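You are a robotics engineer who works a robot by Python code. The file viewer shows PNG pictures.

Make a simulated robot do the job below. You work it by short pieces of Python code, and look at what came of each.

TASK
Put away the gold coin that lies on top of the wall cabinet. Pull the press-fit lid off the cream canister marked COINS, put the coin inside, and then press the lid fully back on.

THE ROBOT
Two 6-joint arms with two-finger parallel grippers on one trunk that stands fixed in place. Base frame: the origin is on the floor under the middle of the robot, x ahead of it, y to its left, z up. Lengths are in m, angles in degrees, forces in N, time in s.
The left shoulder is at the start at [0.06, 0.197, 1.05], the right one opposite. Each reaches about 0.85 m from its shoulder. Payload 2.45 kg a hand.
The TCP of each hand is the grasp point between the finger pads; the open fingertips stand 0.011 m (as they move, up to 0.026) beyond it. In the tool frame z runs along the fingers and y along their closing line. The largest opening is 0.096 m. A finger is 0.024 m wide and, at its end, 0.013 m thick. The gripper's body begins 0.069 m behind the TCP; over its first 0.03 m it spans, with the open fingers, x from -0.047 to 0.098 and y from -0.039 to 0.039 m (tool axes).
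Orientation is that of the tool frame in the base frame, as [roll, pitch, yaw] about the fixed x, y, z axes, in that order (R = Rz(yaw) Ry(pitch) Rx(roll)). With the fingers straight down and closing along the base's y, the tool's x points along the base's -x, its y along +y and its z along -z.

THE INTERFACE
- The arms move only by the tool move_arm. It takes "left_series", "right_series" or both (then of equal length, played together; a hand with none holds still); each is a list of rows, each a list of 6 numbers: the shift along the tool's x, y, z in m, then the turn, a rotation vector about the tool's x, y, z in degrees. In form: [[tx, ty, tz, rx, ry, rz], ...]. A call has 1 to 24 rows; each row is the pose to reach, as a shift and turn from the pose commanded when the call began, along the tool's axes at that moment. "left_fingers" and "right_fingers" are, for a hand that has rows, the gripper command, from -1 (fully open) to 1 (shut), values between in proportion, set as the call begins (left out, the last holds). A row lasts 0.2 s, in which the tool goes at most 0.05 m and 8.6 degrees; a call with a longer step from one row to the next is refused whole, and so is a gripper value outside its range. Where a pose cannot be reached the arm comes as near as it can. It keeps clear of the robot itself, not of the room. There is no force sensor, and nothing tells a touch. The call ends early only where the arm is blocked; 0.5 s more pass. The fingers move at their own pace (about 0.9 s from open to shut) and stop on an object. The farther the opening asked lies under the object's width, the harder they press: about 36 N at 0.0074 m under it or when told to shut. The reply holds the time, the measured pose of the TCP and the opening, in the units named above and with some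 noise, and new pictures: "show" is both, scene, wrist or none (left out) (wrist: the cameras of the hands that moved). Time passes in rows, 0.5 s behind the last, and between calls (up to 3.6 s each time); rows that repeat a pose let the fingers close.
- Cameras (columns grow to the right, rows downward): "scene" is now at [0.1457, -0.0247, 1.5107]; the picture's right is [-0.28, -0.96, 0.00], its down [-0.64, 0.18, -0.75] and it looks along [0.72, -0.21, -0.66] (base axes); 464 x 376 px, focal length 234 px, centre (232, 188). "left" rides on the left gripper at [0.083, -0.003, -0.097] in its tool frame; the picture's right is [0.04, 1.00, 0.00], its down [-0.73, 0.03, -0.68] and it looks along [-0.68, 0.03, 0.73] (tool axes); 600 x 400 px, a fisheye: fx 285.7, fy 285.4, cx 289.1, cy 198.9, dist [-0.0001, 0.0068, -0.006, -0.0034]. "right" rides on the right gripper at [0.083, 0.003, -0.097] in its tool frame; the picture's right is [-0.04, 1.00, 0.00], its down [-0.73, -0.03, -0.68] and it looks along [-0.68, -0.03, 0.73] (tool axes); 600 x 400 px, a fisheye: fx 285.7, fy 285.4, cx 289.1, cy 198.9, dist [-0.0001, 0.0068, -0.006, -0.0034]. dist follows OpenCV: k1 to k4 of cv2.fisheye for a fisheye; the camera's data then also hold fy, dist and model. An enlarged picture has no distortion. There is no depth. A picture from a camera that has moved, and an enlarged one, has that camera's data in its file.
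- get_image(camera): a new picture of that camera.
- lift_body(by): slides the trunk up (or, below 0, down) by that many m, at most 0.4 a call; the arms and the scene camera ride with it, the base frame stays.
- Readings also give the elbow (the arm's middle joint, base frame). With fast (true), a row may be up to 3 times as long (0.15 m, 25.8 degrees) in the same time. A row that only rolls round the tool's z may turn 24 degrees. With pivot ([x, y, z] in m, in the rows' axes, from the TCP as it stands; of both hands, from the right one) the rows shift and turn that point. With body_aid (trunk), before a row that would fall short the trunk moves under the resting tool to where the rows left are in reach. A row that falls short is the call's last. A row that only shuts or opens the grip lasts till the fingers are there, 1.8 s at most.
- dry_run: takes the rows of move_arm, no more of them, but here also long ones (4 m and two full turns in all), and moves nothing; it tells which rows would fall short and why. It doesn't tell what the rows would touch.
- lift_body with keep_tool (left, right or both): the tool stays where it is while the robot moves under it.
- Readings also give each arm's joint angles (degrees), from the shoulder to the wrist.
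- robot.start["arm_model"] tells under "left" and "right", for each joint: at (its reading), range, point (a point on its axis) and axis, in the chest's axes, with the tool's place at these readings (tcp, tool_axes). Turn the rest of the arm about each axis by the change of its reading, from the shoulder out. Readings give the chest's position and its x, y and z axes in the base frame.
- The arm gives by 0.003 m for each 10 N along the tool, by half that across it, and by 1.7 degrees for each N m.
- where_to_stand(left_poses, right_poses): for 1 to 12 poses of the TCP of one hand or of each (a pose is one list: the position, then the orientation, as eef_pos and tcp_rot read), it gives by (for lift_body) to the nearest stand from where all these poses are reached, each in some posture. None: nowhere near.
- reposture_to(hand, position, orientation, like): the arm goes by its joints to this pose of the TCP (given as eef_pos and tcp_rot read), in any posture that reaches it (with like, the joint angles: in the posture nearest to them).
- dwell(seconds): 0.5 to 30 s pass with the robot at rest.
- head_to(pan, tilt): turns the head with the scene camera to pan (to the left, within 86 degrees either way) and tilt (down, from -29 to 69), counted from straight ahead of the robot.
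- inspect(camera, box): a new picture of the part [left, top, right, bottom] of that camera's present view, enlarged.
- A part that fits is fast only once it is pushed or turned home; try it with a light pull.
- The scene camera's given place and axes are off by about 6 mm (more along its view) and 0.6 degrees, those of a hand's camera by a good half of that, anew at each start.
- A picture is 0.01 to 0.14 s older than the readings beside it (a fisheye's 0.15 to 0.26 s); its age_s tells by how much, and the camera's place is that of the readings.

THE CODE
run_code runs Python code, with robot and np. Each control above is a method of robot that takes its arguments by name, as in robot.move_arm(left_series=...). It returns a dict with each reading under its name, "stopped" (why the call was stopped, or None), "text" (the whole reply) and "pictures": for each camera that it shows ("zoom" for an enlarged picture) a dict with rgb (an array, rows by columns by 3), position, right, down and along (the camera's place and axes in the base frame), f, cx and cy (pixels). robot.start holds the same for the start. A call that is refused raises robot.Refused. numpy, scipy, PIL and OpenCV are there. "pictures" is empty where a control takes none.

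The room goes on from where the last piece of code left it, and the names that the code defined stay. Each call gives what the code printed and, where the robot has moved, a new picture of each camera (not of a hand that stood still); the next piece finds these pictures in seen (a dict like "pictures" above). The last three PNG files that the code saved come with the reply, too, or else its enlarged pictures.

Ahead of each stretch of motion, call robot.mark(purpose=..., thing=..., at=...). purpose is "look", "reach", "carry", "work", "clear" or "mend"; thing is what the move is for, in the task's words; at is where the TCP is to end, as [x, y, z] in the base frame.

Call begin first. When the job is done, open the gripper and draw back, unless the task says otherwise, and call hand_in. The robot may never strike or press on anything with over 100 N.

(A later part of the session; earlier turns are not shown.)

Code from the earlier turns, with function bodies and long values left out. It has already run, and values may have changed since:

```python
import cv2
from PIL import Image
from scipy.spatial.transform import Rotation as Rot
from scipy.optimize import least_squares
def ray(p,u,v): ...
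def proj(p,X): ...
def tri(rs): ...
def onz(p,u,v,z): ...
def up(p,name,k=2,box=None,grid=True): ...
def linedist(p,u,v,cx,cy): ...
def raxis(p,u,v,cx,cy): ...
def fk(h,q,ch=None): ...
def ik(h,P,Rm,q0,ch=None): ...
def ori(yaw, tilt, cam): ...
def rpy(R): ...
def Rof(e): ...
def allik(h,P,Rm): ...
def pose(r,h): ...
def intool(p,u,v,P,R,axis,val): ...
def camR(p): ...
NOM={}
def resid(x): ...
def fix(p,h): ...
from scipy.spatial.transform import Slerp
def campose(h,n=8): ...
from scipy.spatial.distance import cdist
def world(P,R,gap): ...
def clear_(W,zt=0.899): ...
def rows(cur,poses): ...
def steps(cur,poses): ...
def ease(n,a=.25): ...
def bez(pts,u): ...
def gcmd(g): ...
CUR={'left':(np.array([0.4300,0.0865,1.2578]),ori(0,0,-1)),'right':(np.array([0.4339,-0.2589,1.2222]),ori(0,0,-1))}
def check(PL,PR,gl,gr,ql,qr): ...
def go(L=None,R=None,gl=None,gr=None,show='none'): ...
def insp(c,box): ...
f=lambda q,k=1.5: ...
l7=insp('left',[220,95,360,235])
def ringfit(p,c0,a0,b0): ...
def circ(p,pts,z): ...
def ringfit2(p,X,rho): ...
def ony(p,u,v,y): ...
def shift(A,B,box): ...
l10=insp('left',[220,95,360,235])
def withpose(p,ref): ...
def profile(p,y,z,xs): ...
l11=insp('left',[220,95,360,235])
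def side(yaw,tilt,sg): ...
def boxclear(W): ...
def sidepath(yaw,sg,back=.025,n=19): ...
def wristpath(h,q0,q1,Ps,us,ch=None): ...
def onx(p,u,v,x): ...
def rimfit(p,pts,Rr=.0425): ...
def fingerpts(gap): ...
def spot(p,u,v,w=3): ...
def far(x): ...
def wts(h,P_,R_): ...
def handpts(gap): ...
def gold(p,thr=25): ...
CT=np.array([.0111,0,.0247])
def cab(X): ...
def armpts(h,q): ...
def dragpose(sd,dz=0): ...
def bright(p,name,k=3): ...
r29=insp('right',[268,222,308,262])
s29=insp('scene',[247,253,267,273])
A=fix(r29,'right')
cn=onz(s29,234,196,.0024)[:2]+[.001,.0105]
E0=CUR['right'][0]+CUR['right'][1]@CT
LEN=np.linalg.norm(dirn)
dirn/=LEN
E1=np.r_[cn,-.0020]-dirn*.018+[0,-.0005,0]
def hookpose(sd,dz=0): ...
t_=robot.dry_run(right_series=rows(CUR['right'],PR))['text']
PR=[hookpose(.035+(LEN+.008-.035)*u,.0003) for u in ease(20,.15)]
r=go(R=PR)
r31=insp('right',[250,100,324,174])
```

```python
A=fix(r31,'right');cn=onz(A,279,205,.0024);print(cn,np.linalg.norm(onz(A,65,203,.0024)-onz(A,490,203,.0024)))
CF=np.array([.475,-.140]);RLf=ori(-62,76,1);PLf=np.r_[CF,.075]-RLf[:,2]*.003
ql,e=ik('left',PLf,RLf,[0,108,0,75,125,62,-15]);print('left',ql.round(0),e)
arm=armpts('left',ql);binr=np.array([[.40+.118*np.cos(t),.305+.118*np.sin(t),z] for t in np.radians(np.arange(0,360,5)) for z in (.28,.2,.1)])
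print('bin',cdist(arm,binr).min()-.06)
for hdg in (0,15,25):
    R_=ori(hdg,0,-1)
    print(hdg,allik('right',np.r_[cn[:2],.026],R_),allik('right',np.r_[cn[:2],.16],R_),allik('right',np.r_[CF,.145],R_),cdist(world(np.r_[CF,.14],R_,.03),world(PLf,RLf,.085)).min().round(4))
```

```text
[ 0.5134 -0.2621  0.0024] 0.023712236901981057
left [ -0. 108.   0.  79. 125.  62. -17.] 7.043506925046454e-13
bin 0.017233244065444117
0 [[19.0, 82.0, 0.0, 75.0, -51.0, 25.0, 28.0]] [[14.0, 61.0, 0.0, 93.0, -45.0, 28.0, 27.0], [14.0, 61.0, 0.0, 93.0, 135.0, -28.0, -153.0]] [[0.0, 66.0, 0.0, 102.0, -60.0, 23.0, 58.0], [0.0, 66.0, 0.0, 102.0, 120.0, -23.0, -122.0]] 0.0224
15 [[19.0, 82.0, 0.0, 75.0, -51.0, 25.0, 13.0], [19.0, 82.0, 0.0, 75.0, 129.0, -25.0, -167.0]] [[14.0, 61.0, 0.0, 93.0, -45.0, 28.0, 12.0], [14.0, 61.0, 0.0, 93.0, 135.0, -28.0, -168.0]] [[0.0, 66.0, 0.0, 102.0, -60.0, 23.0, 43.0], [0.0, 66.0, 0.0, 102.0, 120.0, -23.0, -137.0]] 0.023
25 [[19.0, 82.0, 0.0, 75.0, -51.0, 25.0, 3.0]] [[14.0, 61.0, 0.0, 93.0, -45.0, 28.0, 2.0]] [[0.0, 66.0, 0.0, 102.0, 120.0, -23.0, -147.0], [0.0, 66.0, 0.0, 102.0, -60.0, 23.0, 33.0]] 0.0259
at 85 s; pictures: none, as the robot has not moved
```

```python
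CF=np.array([.475,-.146]);PLf=np.r_[CF,.098]-RLf[:,2]*.003
RV=ori(-9,0,-1);PV0=np.r_[cn[:2]+[0,.0003],.026+.006]
n=18
a=CUR['left'][0];sl=Slerp([0,1],Rot.from_matrix([CUR['left'][1],RLf]))
PL=[(bez([a,a+[0,-.035,-.12],PLf+[-.01,0,.12],PLf],u),sl(u).as_matrix()) for u in ease(n,.3)]
T0=CUR['right'][0]+CUR['right'][1]@[0,0,.026];T1=PV0+RV@[0,0,.026];PR=[]
for u in np.r_[0,ease(n-1,.2)]:
    R_=ori(-9,21.4*(1-u),-1);PR.append((bez([T0+[.001,0,.005],T0+[0,0,.012],T1+[0,0,.004],T1],u)-R_@[0,0,.026],R_))
ql,qr=r['left_joint angles'],r['right_joint angles']
for pl,pr in zip(PL,PR):
    ql,e1=ik('left',*pl,ql);qr,e2=ik('right',*pr,qr);al=armpts('left',ql);WL=world(*pl,.085);WR=np.r_[world(*pr,.027)]
    can=np.array([pl[0]+pl[1][:,2]*.003+[.0425*np.cos(t),.0425*np.sin(t),z] for t in np.arange(0,6.28,.3) for z in (-.04,0,.04)])
    print(ql[[0,1,3,4,5,6]].round(0),qr[[0,1,3,4,5,6]].round(0),round(e1+e2,4),'bin',(cdist(al,binr).min()-.06).round(3),'cab',(cab(al)-.065).round(3),'hands',cdist(np.r_[WL,can],WR).min().round(3),'arm',(cdist(np.r_[WL,can],armpts('right',qr)).min()-.06).round(3),WR[:,2].min().round(4))
t_=robot.dry_run(left_series=rows(CUR['left'],PL),right_series=rows(CUR['right'],PR))['text'];print(t_)
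```

```text
[-13.  43. 130. 122.  53.  -1.] [ 21.  80.  91.  33. -23. -50.] 0.0 bin 0.169 cab 0.114 hands 0.142 arm 0.096 0.0019
[-13.  44. 130. 123.  54.  -2.] [ 21.  80.  91.  34. -23. -51.] 0.0 bin 0.163 cab 0.116 hands 0.133 arm 0.092 0.0022
[-13.  47. 129. 124.  55.  -5.] [ 21.  80.  91.  36. -22. -53.] 0.0 bin 0.152 cab 0.119 hands 0.12 arm 0.084 0.0029
[-12.  50. 129. 126.  57.  -7.] [ 21.  79.  90.  40. -21. -57.] 0.0 bin 0.138 cab 0.122 hands 0.101 arm 0.074 0.0041
[-12.  55. 127. 128.  59. -10.] [ 21.  79.  89.  47. -19. -63.] 0.0 bin 0.121 cab 0.124 hands 0.077 arm 0.061 0.0053
[-12.  60. 125. 130.  61. -13.] [ 20.  79.  89.  53. -18. -69.] 0.0 bin 0.104 cab 0.122 hands 0.052 arm 0.048 0.0064
[-11.  65. 122. 131.  62. -16.] [ 20.  79.  88.  61. -17. -76.] 0.0 bin 0.089 cab 0.118 hands 0.04 arm 0.036 0.0071
[-11.  70. 119. 132.  64. -17.] [ 20.  79.  87.  69. -17. -84.] 0.0 bin 0.077 cab 0.109 hands 0.038 arm 0.027 0.0077
[-10.  75. 116. 132.  65. -19.] [ 20.  79.  86.  77. -17. -92.] 0.0 bin 0.071 cab 0.103 hands 0.037 arm 0.025 0.008
[ -9.  79. 112. 132.  65. -19.] [  20.   79.   85.   86.  -17. -100.] 0.0 bin 0.066 cab 0.099 hands 0.032 arm 0.02 0.0081
[ -8.  84. 108. 132.  66. -20.] [  19.   79.   84.   94.  -17. -108.] 0.0 bin 0.061 cab 0.097 hands 0.03 arm 0.018 0.0081
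[ -7.  89. 103. 132.  66. -20.] [  19.   79.   83.  102.  -18. -116.] 0.0 bin 0.055 cab 0.097 hands 0.028 arm 0.02 0.008
[ -6.  93.  98. 131.  65. -20.] [  19.   79.   82.  109.  -19. -123.] 0.0 bin 0.048 cab 0.101 hands 0.028 arm 0.032 0.0077
[ -5.  97.  93. 130.  65. -20.] [  19.   80.   81.  116.  -20. -129.] 0.0 bin 0.042 cab 0.109 hands 0.027 arm 0.047 0.0073
[ -4. 100.  89. 130.  64. -19.] [  19.   80.   79.  122.  -22. -135.] 0.0 bin 0.037 cab 0.119 hands 0.027 arm 0.061 0.0068
[ -3. 102.  86. 129.  64. -18.] [  19.   81.   77.  126.  -23. -139.] 0.0 bin 0.033 cab 0.127 hands 0.027 arm 0.071 0.0065
[ -3. 103.  85. 128.  63. -18.] [  19.   81.   77.  128.  -24. -142.] 0.0 bin 0.031 cab 0.132 hands 0.027 arm 0.078 0.0062
[ -3. 104.  84. 128.  63. -18.] [  19.   81.   76.  129.  -25. -142.] 0.0 bin 0.031 cab 0.134 hands 0.028 arm 0.08 0.0061
every row is in reach
at 85 s; pictures: scene
```

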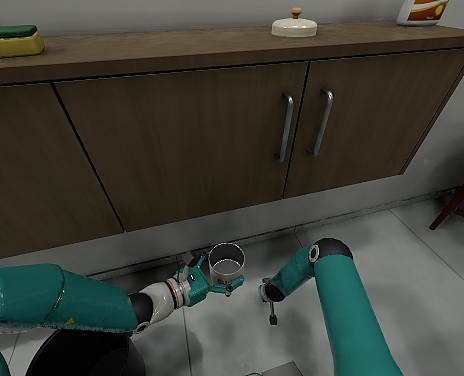

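```python
PL=[(bez([a,a+[0,-.01,-.12],PLf+[-.01,.025,.10],PLf],u),sl(u).as_matrix()) for u in ease(n,.3)]
ql=r['left_joint angles'];mb=9
for pl in PL: ql,_=ik('left',*pl,ql);mb=min(mb,cdist(armpts('left',ql),binr).min()-.06)
print(mb)
robot.mark(purpose='mend',thing='gold coin on the floor (pinch its rim)',at=np.r_[cn[:2],.026].round(4).tolist())
r=go(PL,PR,gr=gcmd(.027))
r32=insp('right',[246,112,326,192]);bright(r32,'a.png',1.6)
```

```text
0.030548464577679346
stopped None t 88.7 chest [0.0007, 0.0011, 0.5238]
left [ 0.4724 -0.1438  0.1004] err [-1.2334 -0.3702  1.6742] rot [-0.02  0.04  0.01] gap 0.0844 [-2.7, 103.4, 0.0, 84.8, 128.6, 63.5, -18.3]
right [ 0.5132 -0.2624  0.0333] err [-0.2228 -0.6336  1.3   ] rot [-0.1   0.02  0.1 ] gap 0.0272 [18.6, 80.6, 0.0, 76.9, 128.4, -24.5, -141.9]
at 89 s; pictures: scene, right, left, a.png
```

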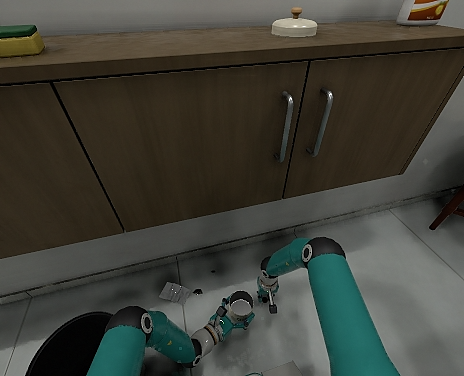

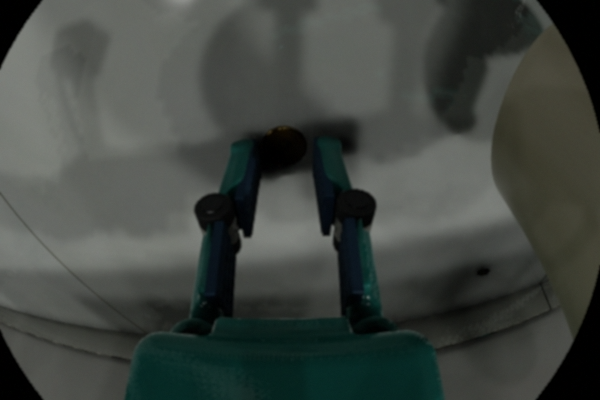

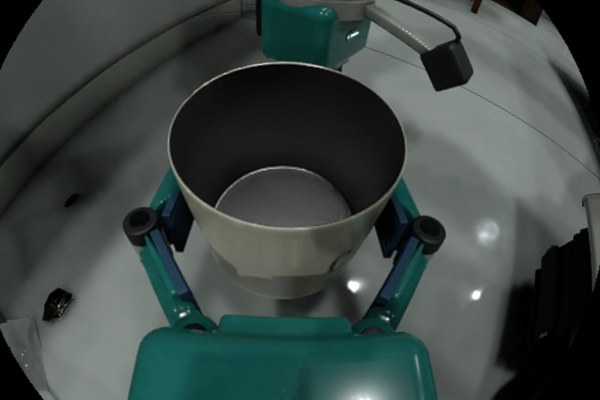

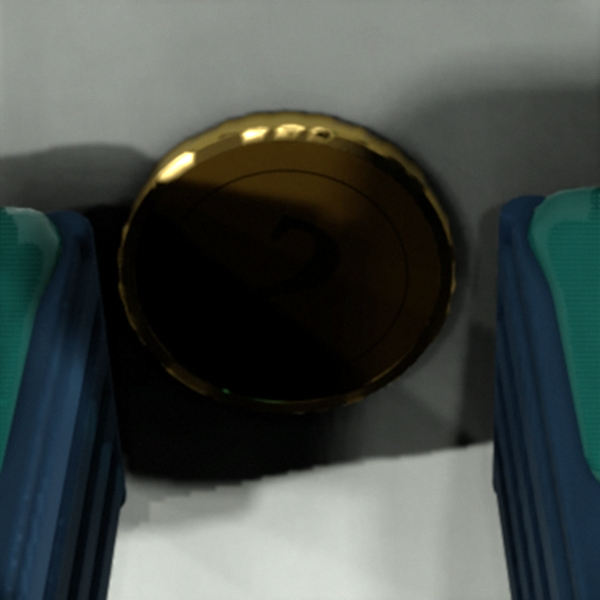

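```python
A=fix(r32,'right');Rt=camR(r32)@NOM['right'][1].T;Pc=r32['position']-Rt@NOM['right'][0]
def tl_(X): return Rt.T@(X-Pc)
for z in (.0024,.0035):
    l_,r_=onz(A,118,272,z),onz(A,456,266,z);print(z,'coin',tl_(onz(A,287,270,z)),'mid',tl_((l_+r_)/2),np.linalg.norm(l_-r_))
for q in ((93,235),(125,497),(499,218),(493,482)): print(intool(A,*q,Pc,Rt,2,.025))
print(Pc)
```

```text
0.0024 coin [ 0.0038 -0.001   0.031 ] mid [ 0.0039 -0.001   0.031 ] 0.023770251909026895
0.0035 coin [ 0.0045 -0.0009  0.0299] mid [ 0.0046 -0.0009  0.0299] 0.023560550249390043
[ 0.0107 -0.0134  0.025 ]
[-0.0112 -0.0136  0.025 ]
[0.0109 0.0134 0.025 ]
[-0.0109  0.0133  0.025 ]
[ 0.5147 -0.2611  0.0335]
at 89 s; pictures: none, as the robot has not moved
```

```python
PT=PV0+RV@[.0038,-.0009,.0079]   # tips just touching
PR=[(PV0+RV@[.003,-.0008,.002],RV),(PT+[0,0,.002],RV),(PT-[0,0,.0015],RV),(PT-[0,0,.004],RV)]
r=go(R=PR)
r33=insp('right',[246,122,326,202]);bright(r33,'a.png',2.2)
```

```text
stopped None t 89.8 chest [0.0003, 0.0012, 0.524]
left [ 0.4723 -0.1438  0.1005] err [-1.3334 -0.3702  1.7742] rot [-0.11 -0.    0.01] gap 0.0844 [-2.7, 103.5, 0.0, 84.7, 128.6, 63.5, -18.3]
right [ 0.5097 -0.2628  0.0277] err [ 0.1712 -0.7392  7.6   ] rot [-0.1   0.02  0.1 ] gap 0.0272 [19.1, 81.6, 0.0, 76.3, 127.5, -24.1, -141.4]
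at 90 s; pictures: scene, right, a.png
```

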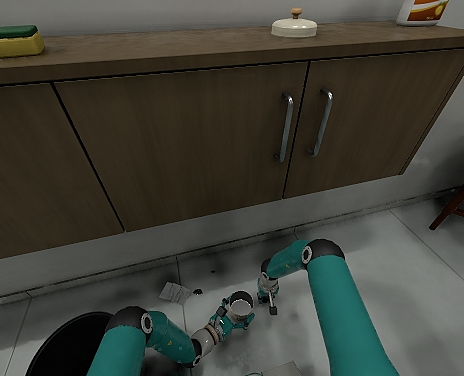

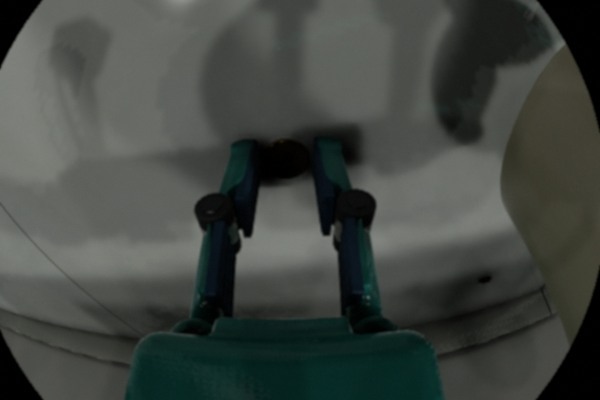

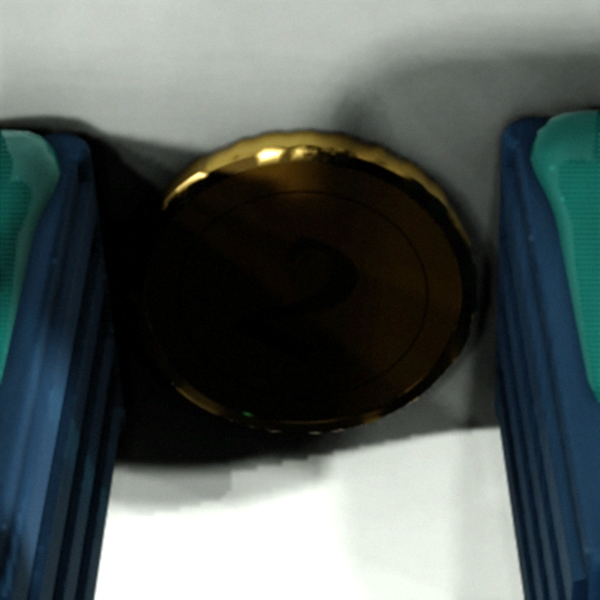

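```python
def coin_in_tool(p,h,c0,z0):
    A=fix(p,h);Rt=camR(p)@NOM[h][1].T;Pc=p['position']-Rt@NOM[h][0]
    B=dict(A);B['position']=Rt.T@(A['position']-Pc)
    for k in ('right','down','along'): B[k]=Rt.T@A[k]
    return B
B=coin_in_tool(r33,'right',0,0)
for z in (.023,.0255,.028):
    l_,r_=onz(B,143,300,z),onz(B,478,292,z);print(z,np.linalg.norm(l_-r_),(l_+r_)/2,'near top',onz(B,305,150,z),'far',onz(B,312,434,z))
print(r32['f'],r33['f'])
bright(r33,'a.png',6)
```

```text
0.023 0.022684783338255184 [0.0007 0.0005 0.023 ] near top [0.0119 0.0007 0.023 ] far [-0.0112  0.0001  0.023 ]
0.0255 0.02316994448475394 [-0.0011  0.0004  0.0255] near top [0.0104 0.0006 0.0255] far [-0.0132  0.      0.0255]
0.028 0.0236551056312527 [-0.0028  0.0004  0.028 ] near top [0.0089 0.0005 0.028 ] far [-0.0151 -0.0001  0.028 ]
2052.3 2075.1
at 90 s; pictures: a.png
```

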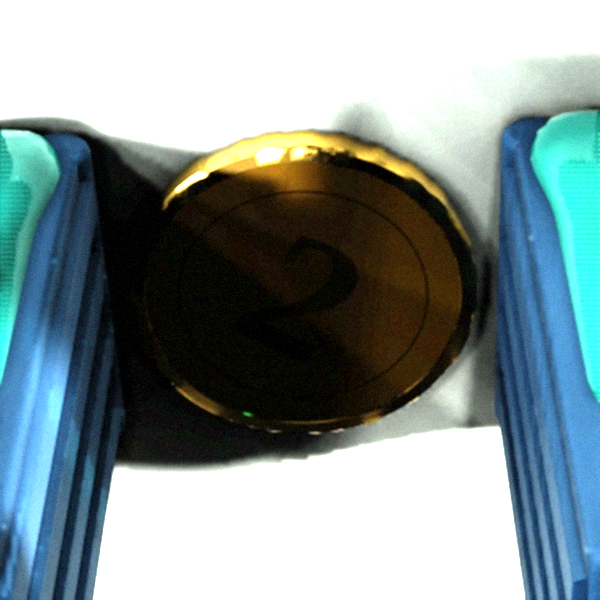

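```python
def ring3d(B,X,nrm,rho=.00848,sector=None,it=3):
    from scipy.ndimage import map_coordinates
    g=cv2.GaussianBlur(B['rgb'].astype(np.float32).mean(2),(0,0),1.3)
    nrm=np.array(nrm,float);e1=np.cross(nrm,[0,1,0]);e1/=np.linalg.norm(e1);e2=np.cross(nrm,e1);X=np.array(X,float)
    for k in range(it):
        pts=[];w=(.09,.05,.03)[k]
        for an in np.radians(np.arange(0,360,3)):
            t=np.linspace(1-w,1+w,61)*rho;uv=proj(B,X+np.outer(t,e1*np.cos(an)+e2*np.sin(an)))
            v=map_coordinates(g,[uv[:,1],uv[:,0]],order=1);v=v-np.linspace(v[0],v[-1],61)
            if -v.min()>1.2: pts.append(uv[v.argmin()])
        rs=[ray(B,*q) for q in pts]
        def f_(x): return [np.linalg.norm(o+d*((x-o)@nrm)/(d@nrm)-x)-rho for o,d in rs]
        o=least_squares(f_,X,loss='cauchy',f_scale=5e-5,x_scale=1e-3);X=o.x
    return X,len(pts),np.median(np.abs(o.fun))
B32=coin_in_tool(r32,'right',0,0);B33=coin_in_tool(r33,'right',0,0)
print('hover',ring3d(B32,[.0038,-.001,.031],[0,0,1]))
print('down',ring3d(B33,[-.001,.0004,.0255],[0,0,1]))
A=fix(r31,'right');X,n_,e=ring3d(A,cn,[0,0,1]);print('hook',X,n_,e)
for q in ((130,320),(440,311)):
    o_,d_=ray(A,*q);print([ ((o_+d_*((X[0]+dx)-o_[0])/d_[0])-X).round(4).tolist() for dx in (.009,.011,.013)])
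Rt=camR(r31)@NOM['right'][1].T;Pc=r31['position']-Rt@NOM['right'][0];print('model edge rel coin',Pc+Rt@[.0115,0,.0255]-X)
B7=coin_in_tool(l7,'left',0,0);print('left on cabinet',ring3d(B7,[0,0,.0222],[0,0,1]),'on coin',ring3d(coin_in_tool(l11,'left',0,0),[0.001,0,.025],[0,0,1]))
```

```text
hover (array([ 0.0029, -0.001 ,  0.0315]), 57, np.float64(1.2239291186204315e-05))
down (array([-0.0004, -0.    ,  0.0243]), 43, np.float64(1.0383097706805414e-05))
hook [ 0.5146 -0.2624  0.002 ] 87 3.06919934735736e-05
[[0.009, -0.0111, -0.0013], [0.011, -0.0117, -0.0029], [0.013, -0.0123, -0.0046]]
[[0.009, 0.008, 0.0012], [0.011, 0.0077, -0.0004], [0.013, 0.0075, -0.002]]
model edge rel coin [ 0.0126 -0.002  -0.0019]
left on cabinet (array([-0.0004, -0.0001,  0.0232]), 120, np.float64(2.1862782025767157e-05)) on coin (array([ 0.0006, -0.    ,  0.0257]), 120, np.float64(1.9418692007109814e-05))
at 90 s; pictures: none, as the robot has not moved
```

```python
r=go(R=[CUR['right']],gr=gcmd(.0222))
r34=insp('right',[246,122,326,202]);bright(r34,'a.png',4)
print(ring3d(coin_in_tool(r34,'right',0,0),[-.0004,0,.0245],[0,0,1]))
```

```text
stopped None t 90.6 chest [0.0002, 0.0013, 0.5238]
left [ 0.4723 -0.1438  0.1005] err [-1.3334 -0.3702  1.7742] rot [-0.1  -0.03  0.1 ] gap 0.0844 [-2.7, 103.4, 0.0, 84.7, 128.6, 63.5, -18.3]
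right [ 0.5112 -0.2611  0.0278] err [1.6712 0.9608 7.7   ] rot [-0.3   0.05  0.2 ] gap 0.0223 [18.9, 81.6, 0.0, 76.2, 127.5, -24.5, -141.2]
(array([ 0.003 , -0.0008,  0.0201]), 38, np.float64(1.282469912701912e-05))
at 91 s; pictures: scene, a.png
```

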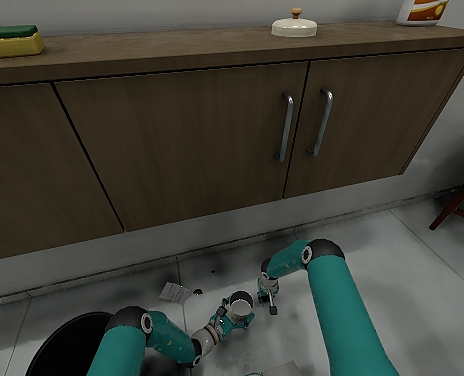

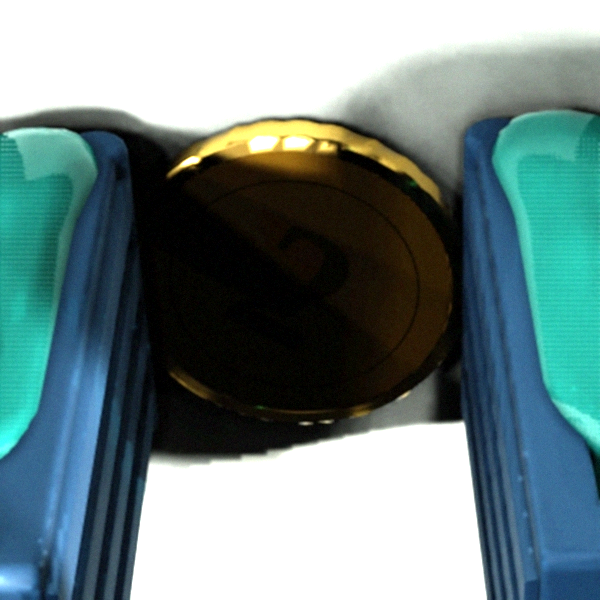

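```python
def avg(c,box,n=8):
    ps=[insp(c,box) for i in range(n)];p=dict(ps[0]);p['rgb']=np.mean([q['rgb'].astype(float) for q in ps],0);return p
def gam(p,name,g=.45,top=120): Image.fromarray((np.clip(p['rgb'].astype(float)/top,0,1)**g*255).astype(np.uint8)).save(name)
r35=avg('right',[256,130,316,190]);gam(r35,'a.png',.5,70);gam(r33,'b.png',.5,70)
B=coin_in_tool(r35,'right',0,0)
print(ring3d(B,[0.0003,-.0012,.0245],[0,0,1]))
s35=insp('scene',[250,282,282,314]);gam(s35,'c.png',.7,160)
```

```text
(array([ 0.0049, -0.0002,  0.0182]), 4, np.float64(3.2830410318148567e-06))
at 91 s; pictures: a.png, b.png, c.png
```

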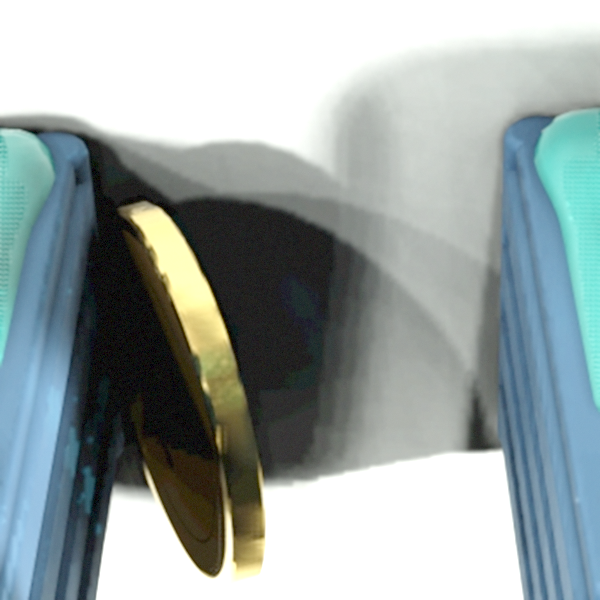

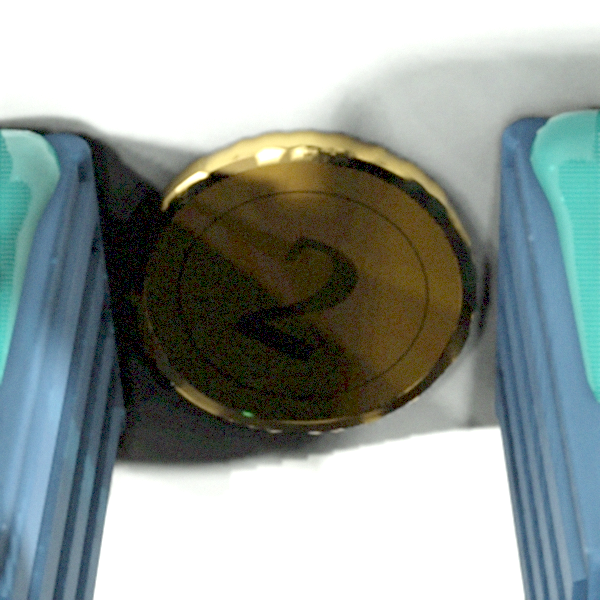

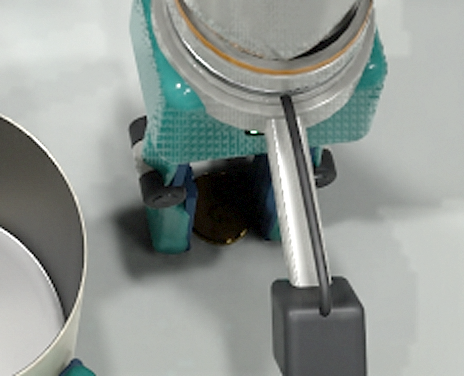

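```python
r36=avg('right',[246,122,326,202],3);gam(r36,'a.png',.5,90)
s36=insp('scene',[255,287,279,311]);gam(s36,'b.png',.6,140)
print(r36['age_s'],s36['age_s'])
```

```text
0.217 0.033
at 91 s; pictures: a.png, b.png
```

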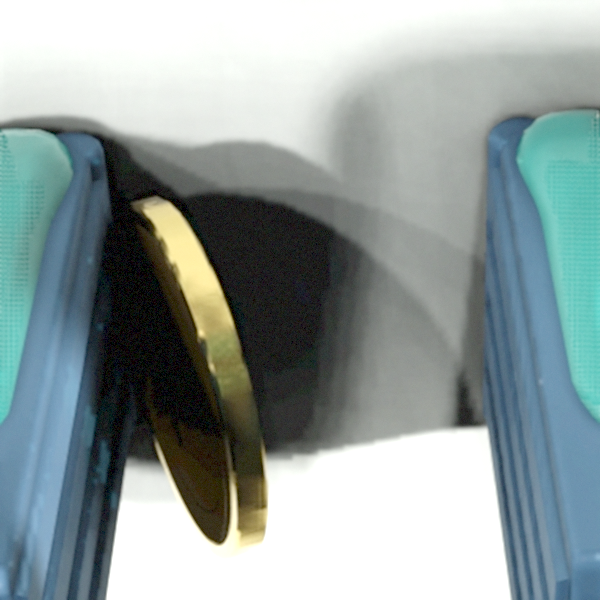

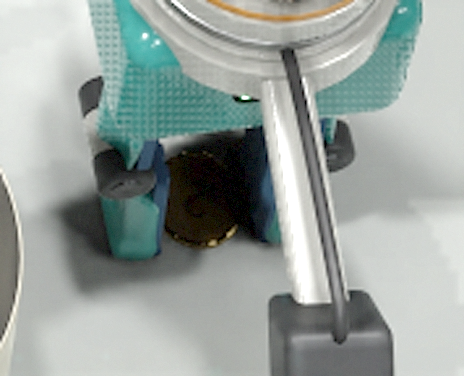

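```python
r=robot.dwell(seconds=.5);print(r['right_eef_pos'],r['right_tcp_rot'],r['right_finger_gap'])
r37=avg('right',[251,126,321,196],6);gam(r37,'a.png',.5,60)
s37=insp('scene',[255,287,279,311]);gam(s37,'b.png',.6,140)
```

```text
[0.5123, -0.2635, 0.0266] [-180.0, 0.4, 171.1] 0.0217
at 92 s; pictures: scene, right, a.png, b.png
```

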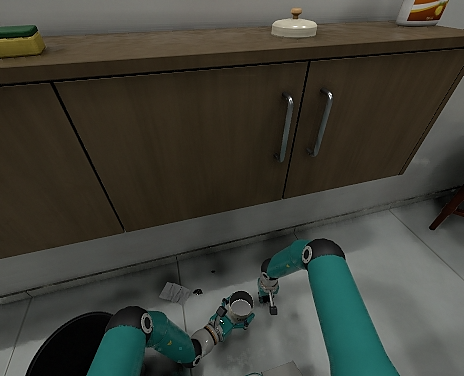

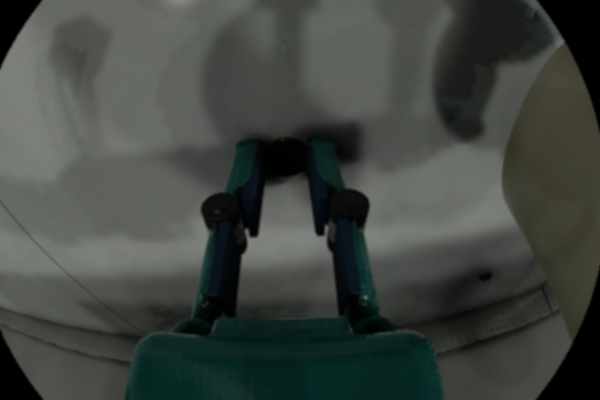

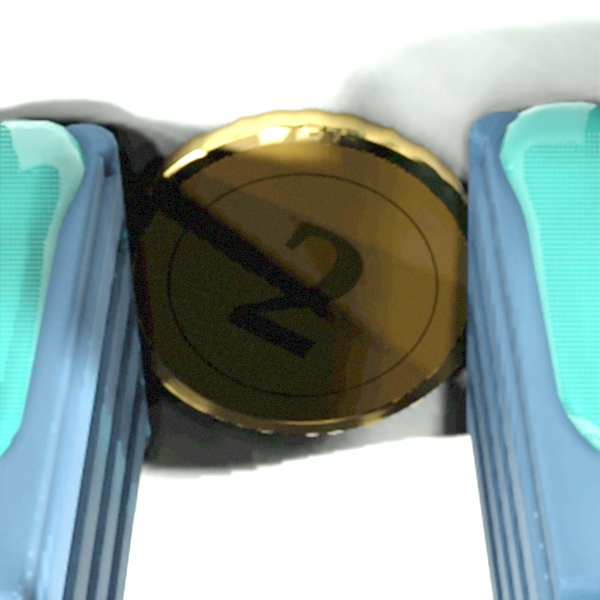

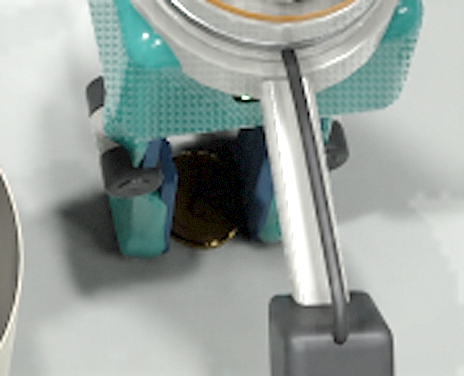

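```python
a=CUR['right'][0];print(a)
r=go(R=[(a+[0,0,d],RV) for d in (.0015,.003,.0045,.006,.0075,.009,.011)])
r38=avg('right',[251,120,321,190],4);gam(r38,'a.png',.5,60)
s38=insp('scene',[255,287,279,311]);gam(s38,'b.png',.6,140)
print(ring3d(coin_in_tool(r37,'right',0,0),[0.0003,0,.0245],[0,0,1]))
```

```text
[ 0.5095 -0.2621  0.0201]
stopped None t 93.9 chest [0.0006, 0.0011, 0.5238]
left [ 0.4724 -0.1438  0.1004] err [-1.2334 -0.3702  1.6742] rot [-0.03  0.06  0.11] gap 0.0844 [-2.7, 103.4, 0.0, 84.8, 128.6, 63.5, -18.3]
right [ 0.5095 -0.2614  0.0325] err [-0.0288  0.6608  1.4   ] rot [-0.23 -0.17 -0.  ] gap 0.0216 [18.9, 80.4, 0.0, 77.9, 126.5, -23.9, -140.1]
(array([-0.0004,  0.    ,  0.026 ]), 54, np.float64(1.2634517857394202e-05))
at 94 s; pictures: scene, right, a.png, b.png
```

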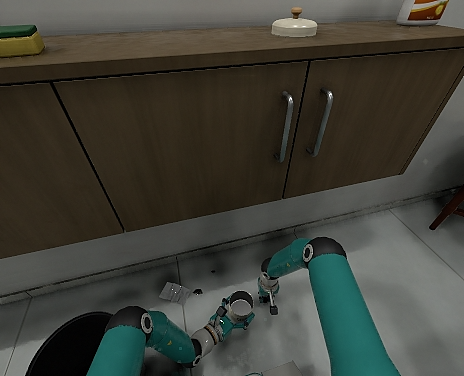

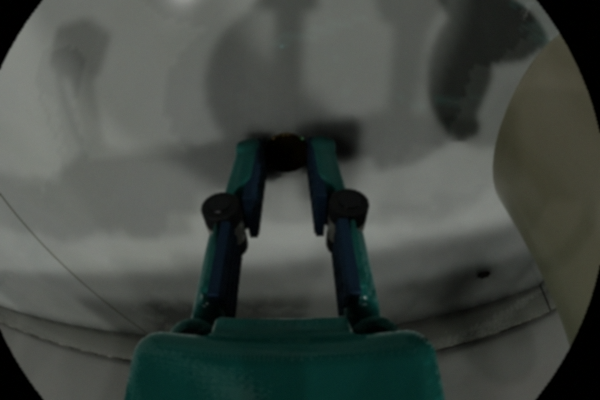

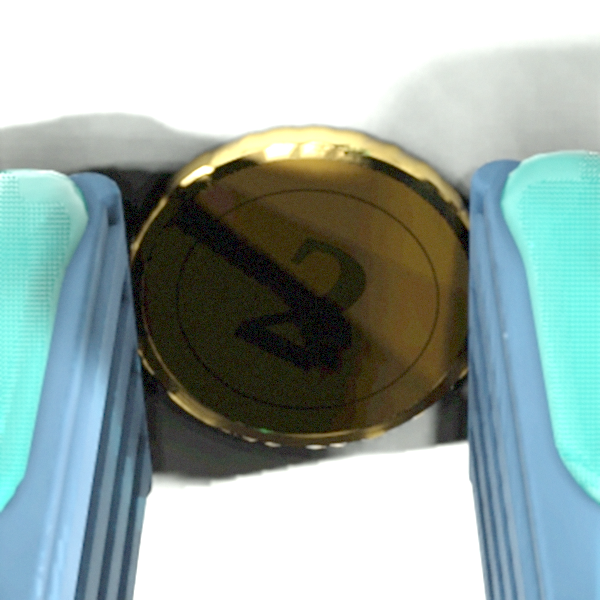

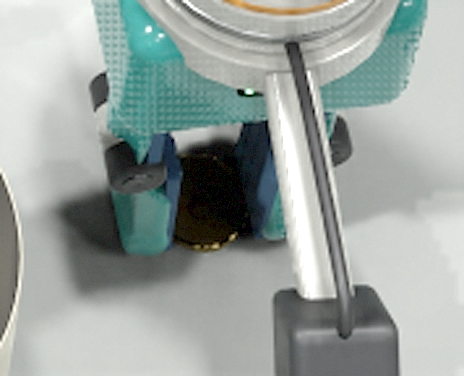

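```python
def ringfit3(B,X,rho=.00848,nrm=(0,0,1),tilt=False):
    from scipy.ndimage import map_coordinates
    g=np.log(B['rgb'].astype(np.float32)[...,:2].mean(2)+3);g=cv2.GaussianBlur(g,(0,0),1.2)
    an=np.radians(np.arange(0,360,1.));cs=np.stack([np.cos(an),np.sin(an),0*an],1)
    def cost(x,w=.00022):
        Rm=Rot.from_rotvec([x[3] if tilt else 0,0,0]).as_matrix();v=[]
        for rr in (rho-w,rho,rho+w):
            uv=proj(B,x[:3]+(cs*rr)@Rm.T);v.append(map_coordinates(g,[uv[:,1],uv[:,0]],order=1))
        return np.clip(v[1]-(v[0]+v[2])/2,-.25,.25).mean()
    from scipy.optimize import differential_evolution
    d=(np.array(X)-B['position']);d/=d[2]
    def f_(p_): return cost(np.r_[np.array(X)+d*p_[2]+[p_[0],p_[1],0],p_[3]])
    o=differential_evolution(f_,[(-.002,.002),(-.002,.002),(-.005,.005),(-.2,.2) if tilt else (0,1e-9)],seed=1,popsize=25,maxiter=80,tol=1e-5,polish=False)
    p_=o.x;return (np.array(X)+d*p_[2]+[p_[0],p_[1],0]),round(o.fun,3),np.degrees(p_[3]).round(1)
for nm,p,X in (('r32 hover',r32,[.003,-.001,.0315]),('r33 down open',r33,[-.0004,0,.0243]),('r34 closed',r34,[0,-.001,.025]),('r37 rest',r37,[-.0004,0,.026]),('r38 lifted',r38,[0.001,0,.030])):
    print(nm,ringfit3(coin_in_tool(p,'right',0,0),X))
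for nm,p,X in (('l7 table open',l7,[-.0004,0,.0232]),('l10',l10,[.0006,0,.0257]),('l11',l11,[.0006,0,.0257])):
    print(nm,ringfit3(coin_in_tool(p,'left',0,0),X))
```

```text
r32 hover (array([ 0.0028, -0.0011,  0.0316]), np.float64(-0.13), np.float64(0.0))
r33 down open (array([-0.0002, -0.    ,  0.024 ]), np.float64(-0.146), np.float64(0.0))
r34 closed (array([ 0.0023, -0.0008,  0.0212]), np.float64(-0.096), np.float64(0.0))
r37 rest (array([ 0.0001, -0.    ,  0.0252]), np.float64(-0.158), np.float64(0.0))
r38 lifted (array([-0.0003,  0.0002,  0.0299]), np.float64(-0.147), np.float64(0.0))
l7 table open (array([-0.0003, -0.0001,  0.023 ]), np.float64(-0.078), np.float64(0.0))
l10 (array([0.0009, 0.0001, 0.0256]), np.float64(-0.088), np.float64(0.0))
l11 (array([ 0.0008, -0.    ,  0.0254]), np.float64(-0.083), np.float64(0.0))
at 94 s; pictures: none, as the robot has not moved
```

```python
r=go(R=[CUR['right']],gr=gcmd(.0234))
r=robot.dwell(seconds=1.0);print(r['right_finger_gap'],r['time_s'])
r39=avg('right',[251,120,321,190],4);gam(r39,'a.png',.5,60)
B=coin_in_tool(r39,'right',0,0);print(ringfit3(B,[-.0003,0,.030]))
```

```text
stopped None t 95.2 chest [0.0007, 0.0011, 0.5238]
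left [ 0.4723 -0.1438  0.1003] err [-1.3334 -0.3702  1.5742] rot [-0.03  0.06  0.11] gap 0.0844 [-2.7, 103.4, 0.0, 84.8, 128.6, 63.5, -18.3]
right [ 0.511  -0.2632  0.033 ] err [ 1.4712 -1.1392  1.9   ] rot [-0.1   0.02 -0.1 ] gap 0.0236 [18.8, 80.3, 0.0, 77.8, 127.0, -24.1, -140.6]
0.0236 96.2
(array([-0.0006,  0.0001,  0.0308]), np.float64(-0.115), np.float64(0.0))
at 96 s; pictures: scene, a.png
```

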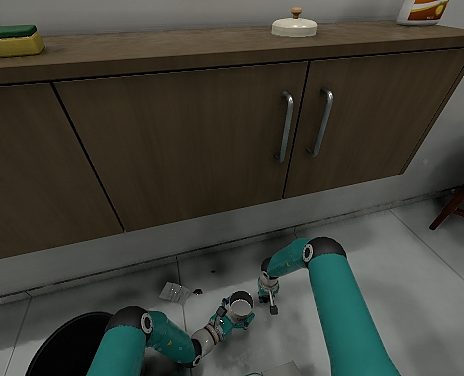

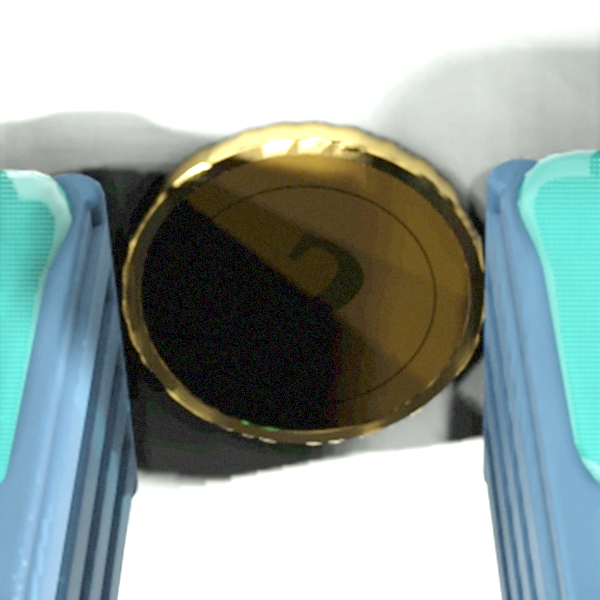

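```python
a=CUR['right'][0]+RV@[-.0005,.0001,0]
r=go(R=[(a-[0,0,d],RV) for d in (.003,.0055,.008,.0105,.0105)])
r40=avg('right',[251,126,321,196],4);gam(r40,'a.png',.5,60)
B=coin_in_tool(r40,'right',0,0);print(ringfit3(B,[0,0,.0245]),ringfit3(B,[0,0,.0245],tilt=True))
```

```text
stopped None t 97.2 chest [0.0003, 0.0012, 0.524]
left [ 0.4723 -0.1438  0.1005] err [-1.3334 -0.3702  1.7742] rot [-0.1  -0.03  0.1 ] gap 0.0844 [-2.7, 103.5, 0.0, 84.7, 128.6, 63.5, -18.3]
right [ 0.5101 -0.2624  0.0272] err [ 0.0617 -0.3597  6.6   ] rot [-0.1   0.02 -0.  ] gap 0.0236 [19.1, 81.6, 0.0, 76.4, 127.5, -24.1, -141.3]
(array([-0.0006,  0.    ,  0.0243]), np.float64(-0.163), np.float64(0.0)) (array([-0.0006,  0.    ,  0.0243]), np.float64(-0.163), np.float64(0.1))
at 97 s; pictures: scene, right, a.png
```

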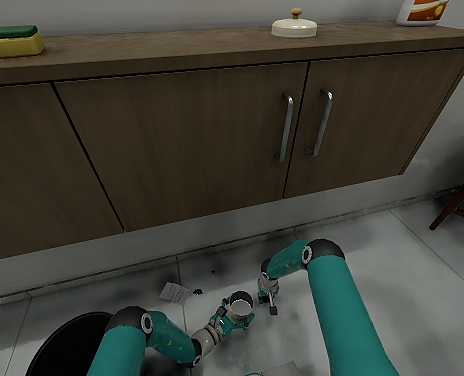

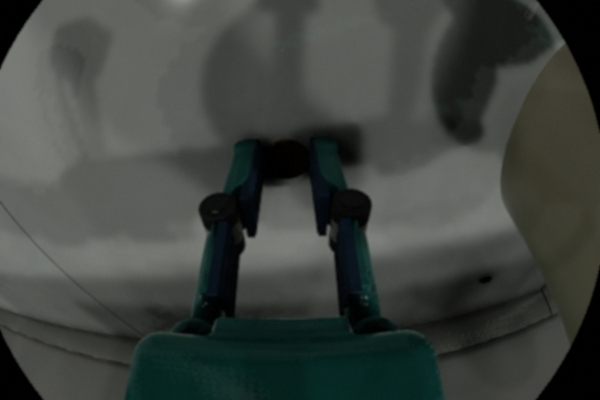

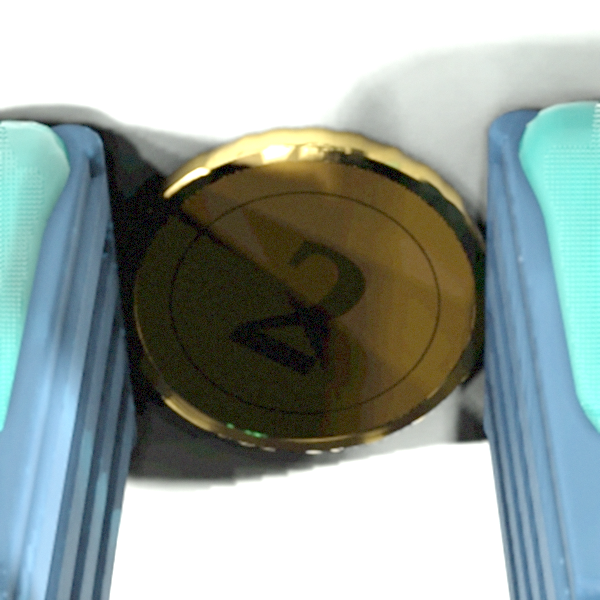

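```python
a=CUR['right'][0]-[0,0,.0025]
r=go(R=[(a,RV)])
r=go(R=[(a,RV)]*3,gr=gcmd(.0202))
r41=avg('right',[251,126,321,196],4);gam(r41,'a.png',.5,60)
B=coin_in_tool(r41,'right',0,0);print(ringfit3(B,[0,0,.0245]),ringfit3(B,[0,0,.0245],tilt=True))
```

```text
stopped None t 97.6 chest [0.0001, 0.0013, 0.524]
left [ 0.4723 -0.1438  0.1007] err [-1.3334 -0.3702  1.9742] rot [ 0.  -0.   0.2] gap 0.0844 [-2.7, 103.5, 0.0, 84.7, 128.6, 63.5, -18.3]
right [ 0.5101 -0.2624  0.0272] err [ 0.0617 -0.3597  9.1   ] rot [ 0.02  0.1  -0.  ] gap 0.0236 [19.1, 81.7, 0.0, 76.2, 127.7, -24.2, -141.6]
stopped None t 98.6 chest [0.0, 0.0013, 0.5238]
left [ 0.4723 -0.1438  0.1007] err [-1.3334 -0.3702  1.9742] rot [ 0.  -0.   0.2] gap 0.0844 [-2.7, 103.4, 0.0, 84.7, 128.6, 63.5, -18.3]
right [ 0.5123 -0.2625  0.0271] err [ 2.2617 -0.4597  9.    ] rot [-0.   0.  -0.1] gap 0.0193 [19.0, 81.5, 0.0, 76.1, 128.1, -24.4, -142.0]
(array([0.0005, 0.0002, 0.0254]), np.float64(-0.141), np.float64(0.0)) (array([0.0005, 0.0002, 0.0254]), np.float64(-0.142), np.float64(0.2))
at 99 s; pictures: scene, right, a.png
```

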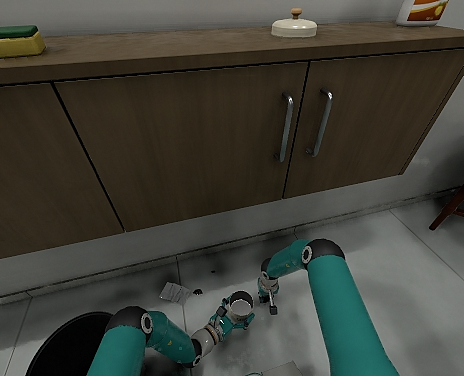

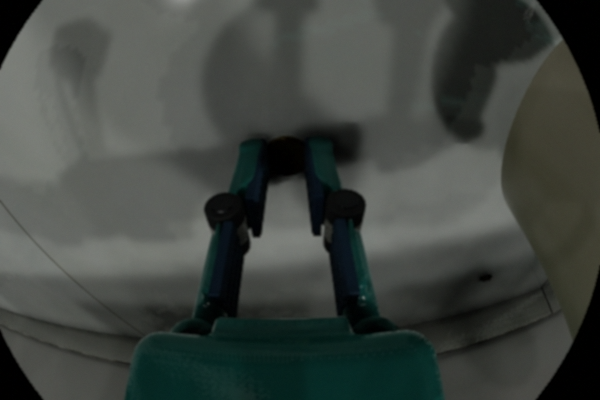

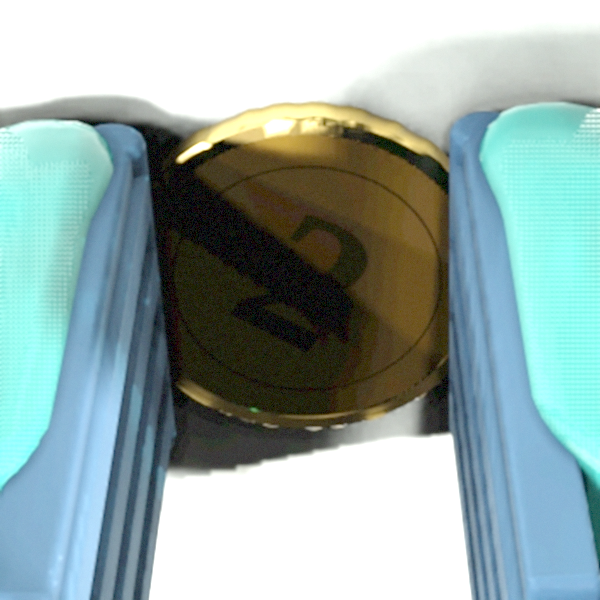

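```python
a=CUR['right'][0];PHV=np.array([a[0],a[1],.0305])
r=go(R=[(a+(PHV-a)*u,RV) for u in (.35,.7,1)])
r=go(R=[CUR['right']]*2,gr=gcmd(.0230))
r42=avg('right',[251,120,321,190],4);gam(r42,'a.png',.5,60)
B=coin_in_tool(r42,'right',0,0);print(ringfit3(B,[-.0003,0,.030]))
```

```text
stopped None t 100.2 chest [0.0007, 0.0011, 0.5238]
left [ 0.4724 -0.1438  0.1004] err [-1.2334 -0.3702  1.6742] rot [-0.03  0.06 -0.09] gap 0.0844 [-2.7, 103.4, 0.0, 84.8, 128.6, 63.5, -18.3]
right [ 0.5096 -0.2628  0.0314] err [-0.4383 -0.7597  0.9   ] rot [0.06 0.4  0.1 ] gap 0.0198 [18.8, 80.6, 0.0, 77.2, 128.1, -24.4, -141.7]
stopped None t 100.7 chest [0.0006, 0.0011, 0.5238]
left [ 0.4723 -0.1438  0.1003] err [-1.3334 -0.3702  1.5742] rot [-0.03  0.06 -0.09] gap 0.0844 [-2.7, 103.4, 0.0, 84.8, 128.6, 63.5, -18.3]
right [ 0.5096 -0.2629  0.0317] err [-0.4383 -0.8597  1.2   ] rot [-0.15 -0.28 -0.  ] gap 0.0227 [18.8, 80.5, 0.0, 77.8, 126.5, -23.9, -140.1]
(array([-0.0012,  0.0001,  0.03  ]), np.float64(-0.117), np.float64(0.0))
at 101 s; pictures: scene, right, a.png
```

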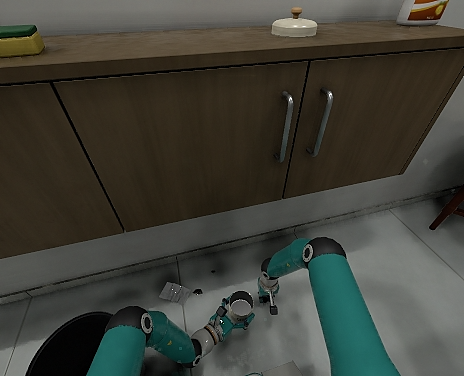

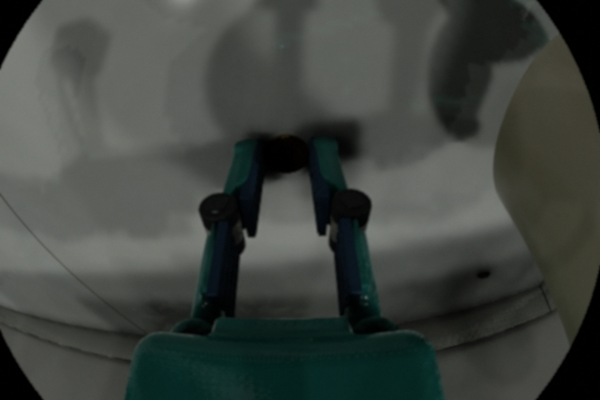

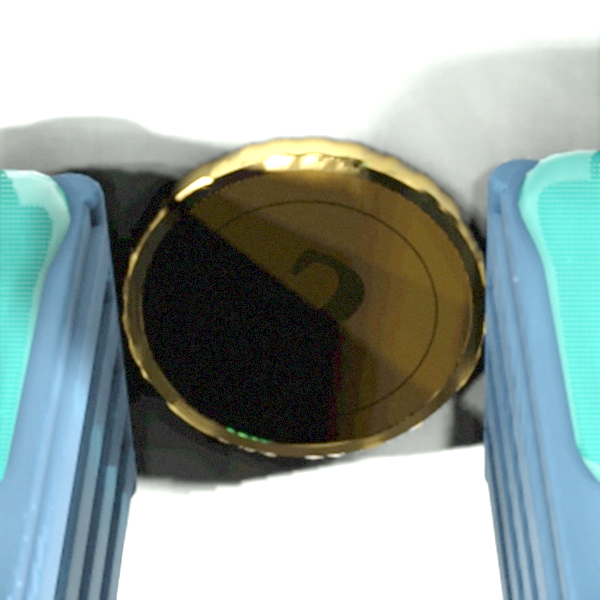

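```python
a=CUR['right'][0]+RV@[-.0008,.0001,0]
r=go(R=[(a-[0,0,d],RV) for d in (0,.002,.0045,.007,.010,.010)])
r43=avg('right',[251,126,321,196],4);gam(r43,'a.png',.5,60)
B=coin_in_tool(r43,'right',0,0);print(ringfit3(B,[0,0,.0245],tilt=True))
```

```text
stopped None t 102.0 chest [0.0002, 0.0013, 0.524]
left [ 0.4723 -0.1438  0.1006] err [-1.3334 -0.3702  1.8742] rot [-0.1  -0.03  0.3 ] gap 0.0844 [-2.7, 103.5, 0.0, 84.7, 128.6, 63.5, -18.3]
right [ 0.5132 -0.2626  0.0266] err [ 2.3559 -0.5333  6.1   ] rot [-0.33 -0.15 -0.  ] gap 0.0235 [18.9, 81.6, 0.0, 76.2, 126.9, -24.3, -140.6]
(array([-0.0004, -0.0002,  0.0252]), np.float64(-0.15), np.float64(-1.2))
at 102 s; pictures: scene, right, a.png
```

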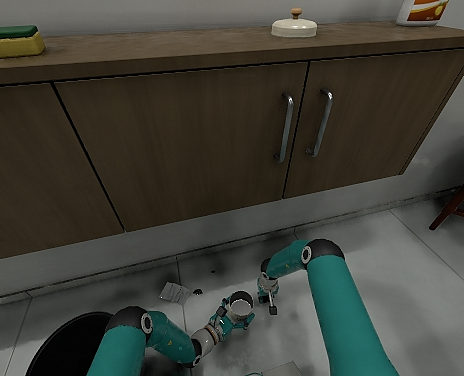

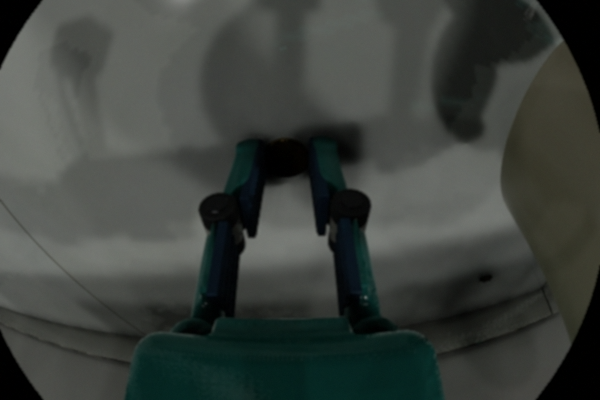

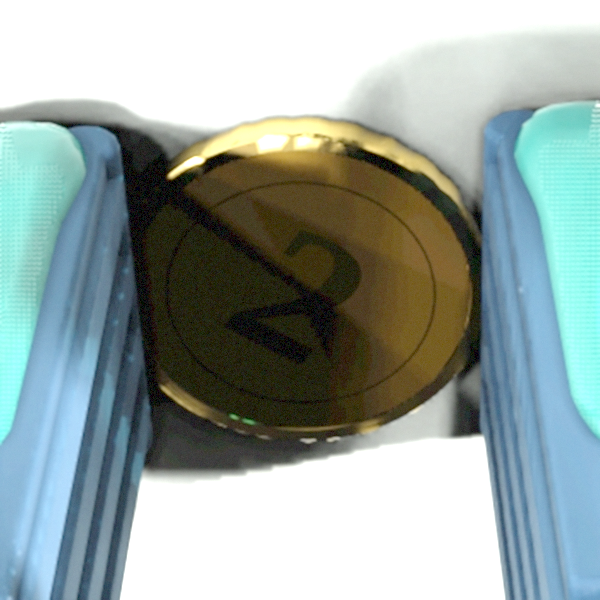

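```python
ims=[]
for i in range(3):
    r=robot.dwell(seconds=.5);p=insp('right',[251,126,321,196]);ims.append(p)
    print(r['time_s'],r['right_eef_pos'],r['right_tcp_rot'],r['right_finger_gap'],ringfit3(coin_in_tool(p,'right',0,0),[0,0,.0245],tilt=True))
m=dict(ims[0]);m['rgb']=np.concatenate([p['rgb'] for p in ims],1);gam(m,'a.png',.5,60)
```

```text
102.5 [0.5134, -0.2627, 0.0266] [-179.7, 0.2, 171.0] 0.0235 (array([-0.0003,  0.0002,  0.0249]), np.float64(-0.141), np.float64(-0.5))
103.0 [0.5136, -0.2627, 0.0266] [-179.7, 0.2, 171.0] 0.0235 (array([-0.0004,  0.0002,  0.0251]), np.float64(-0.152), np.float64(-0.6))
103.6 [0.5137, -0.2627, 0.0266] [-179.7, 0.2, 171.0] 0.0235 (array([-0.0003,  0.0002,  0.0251]), np.float64(-0.157), np.float64(-0.6))
at 104 s; pictures: scene, a.png
```

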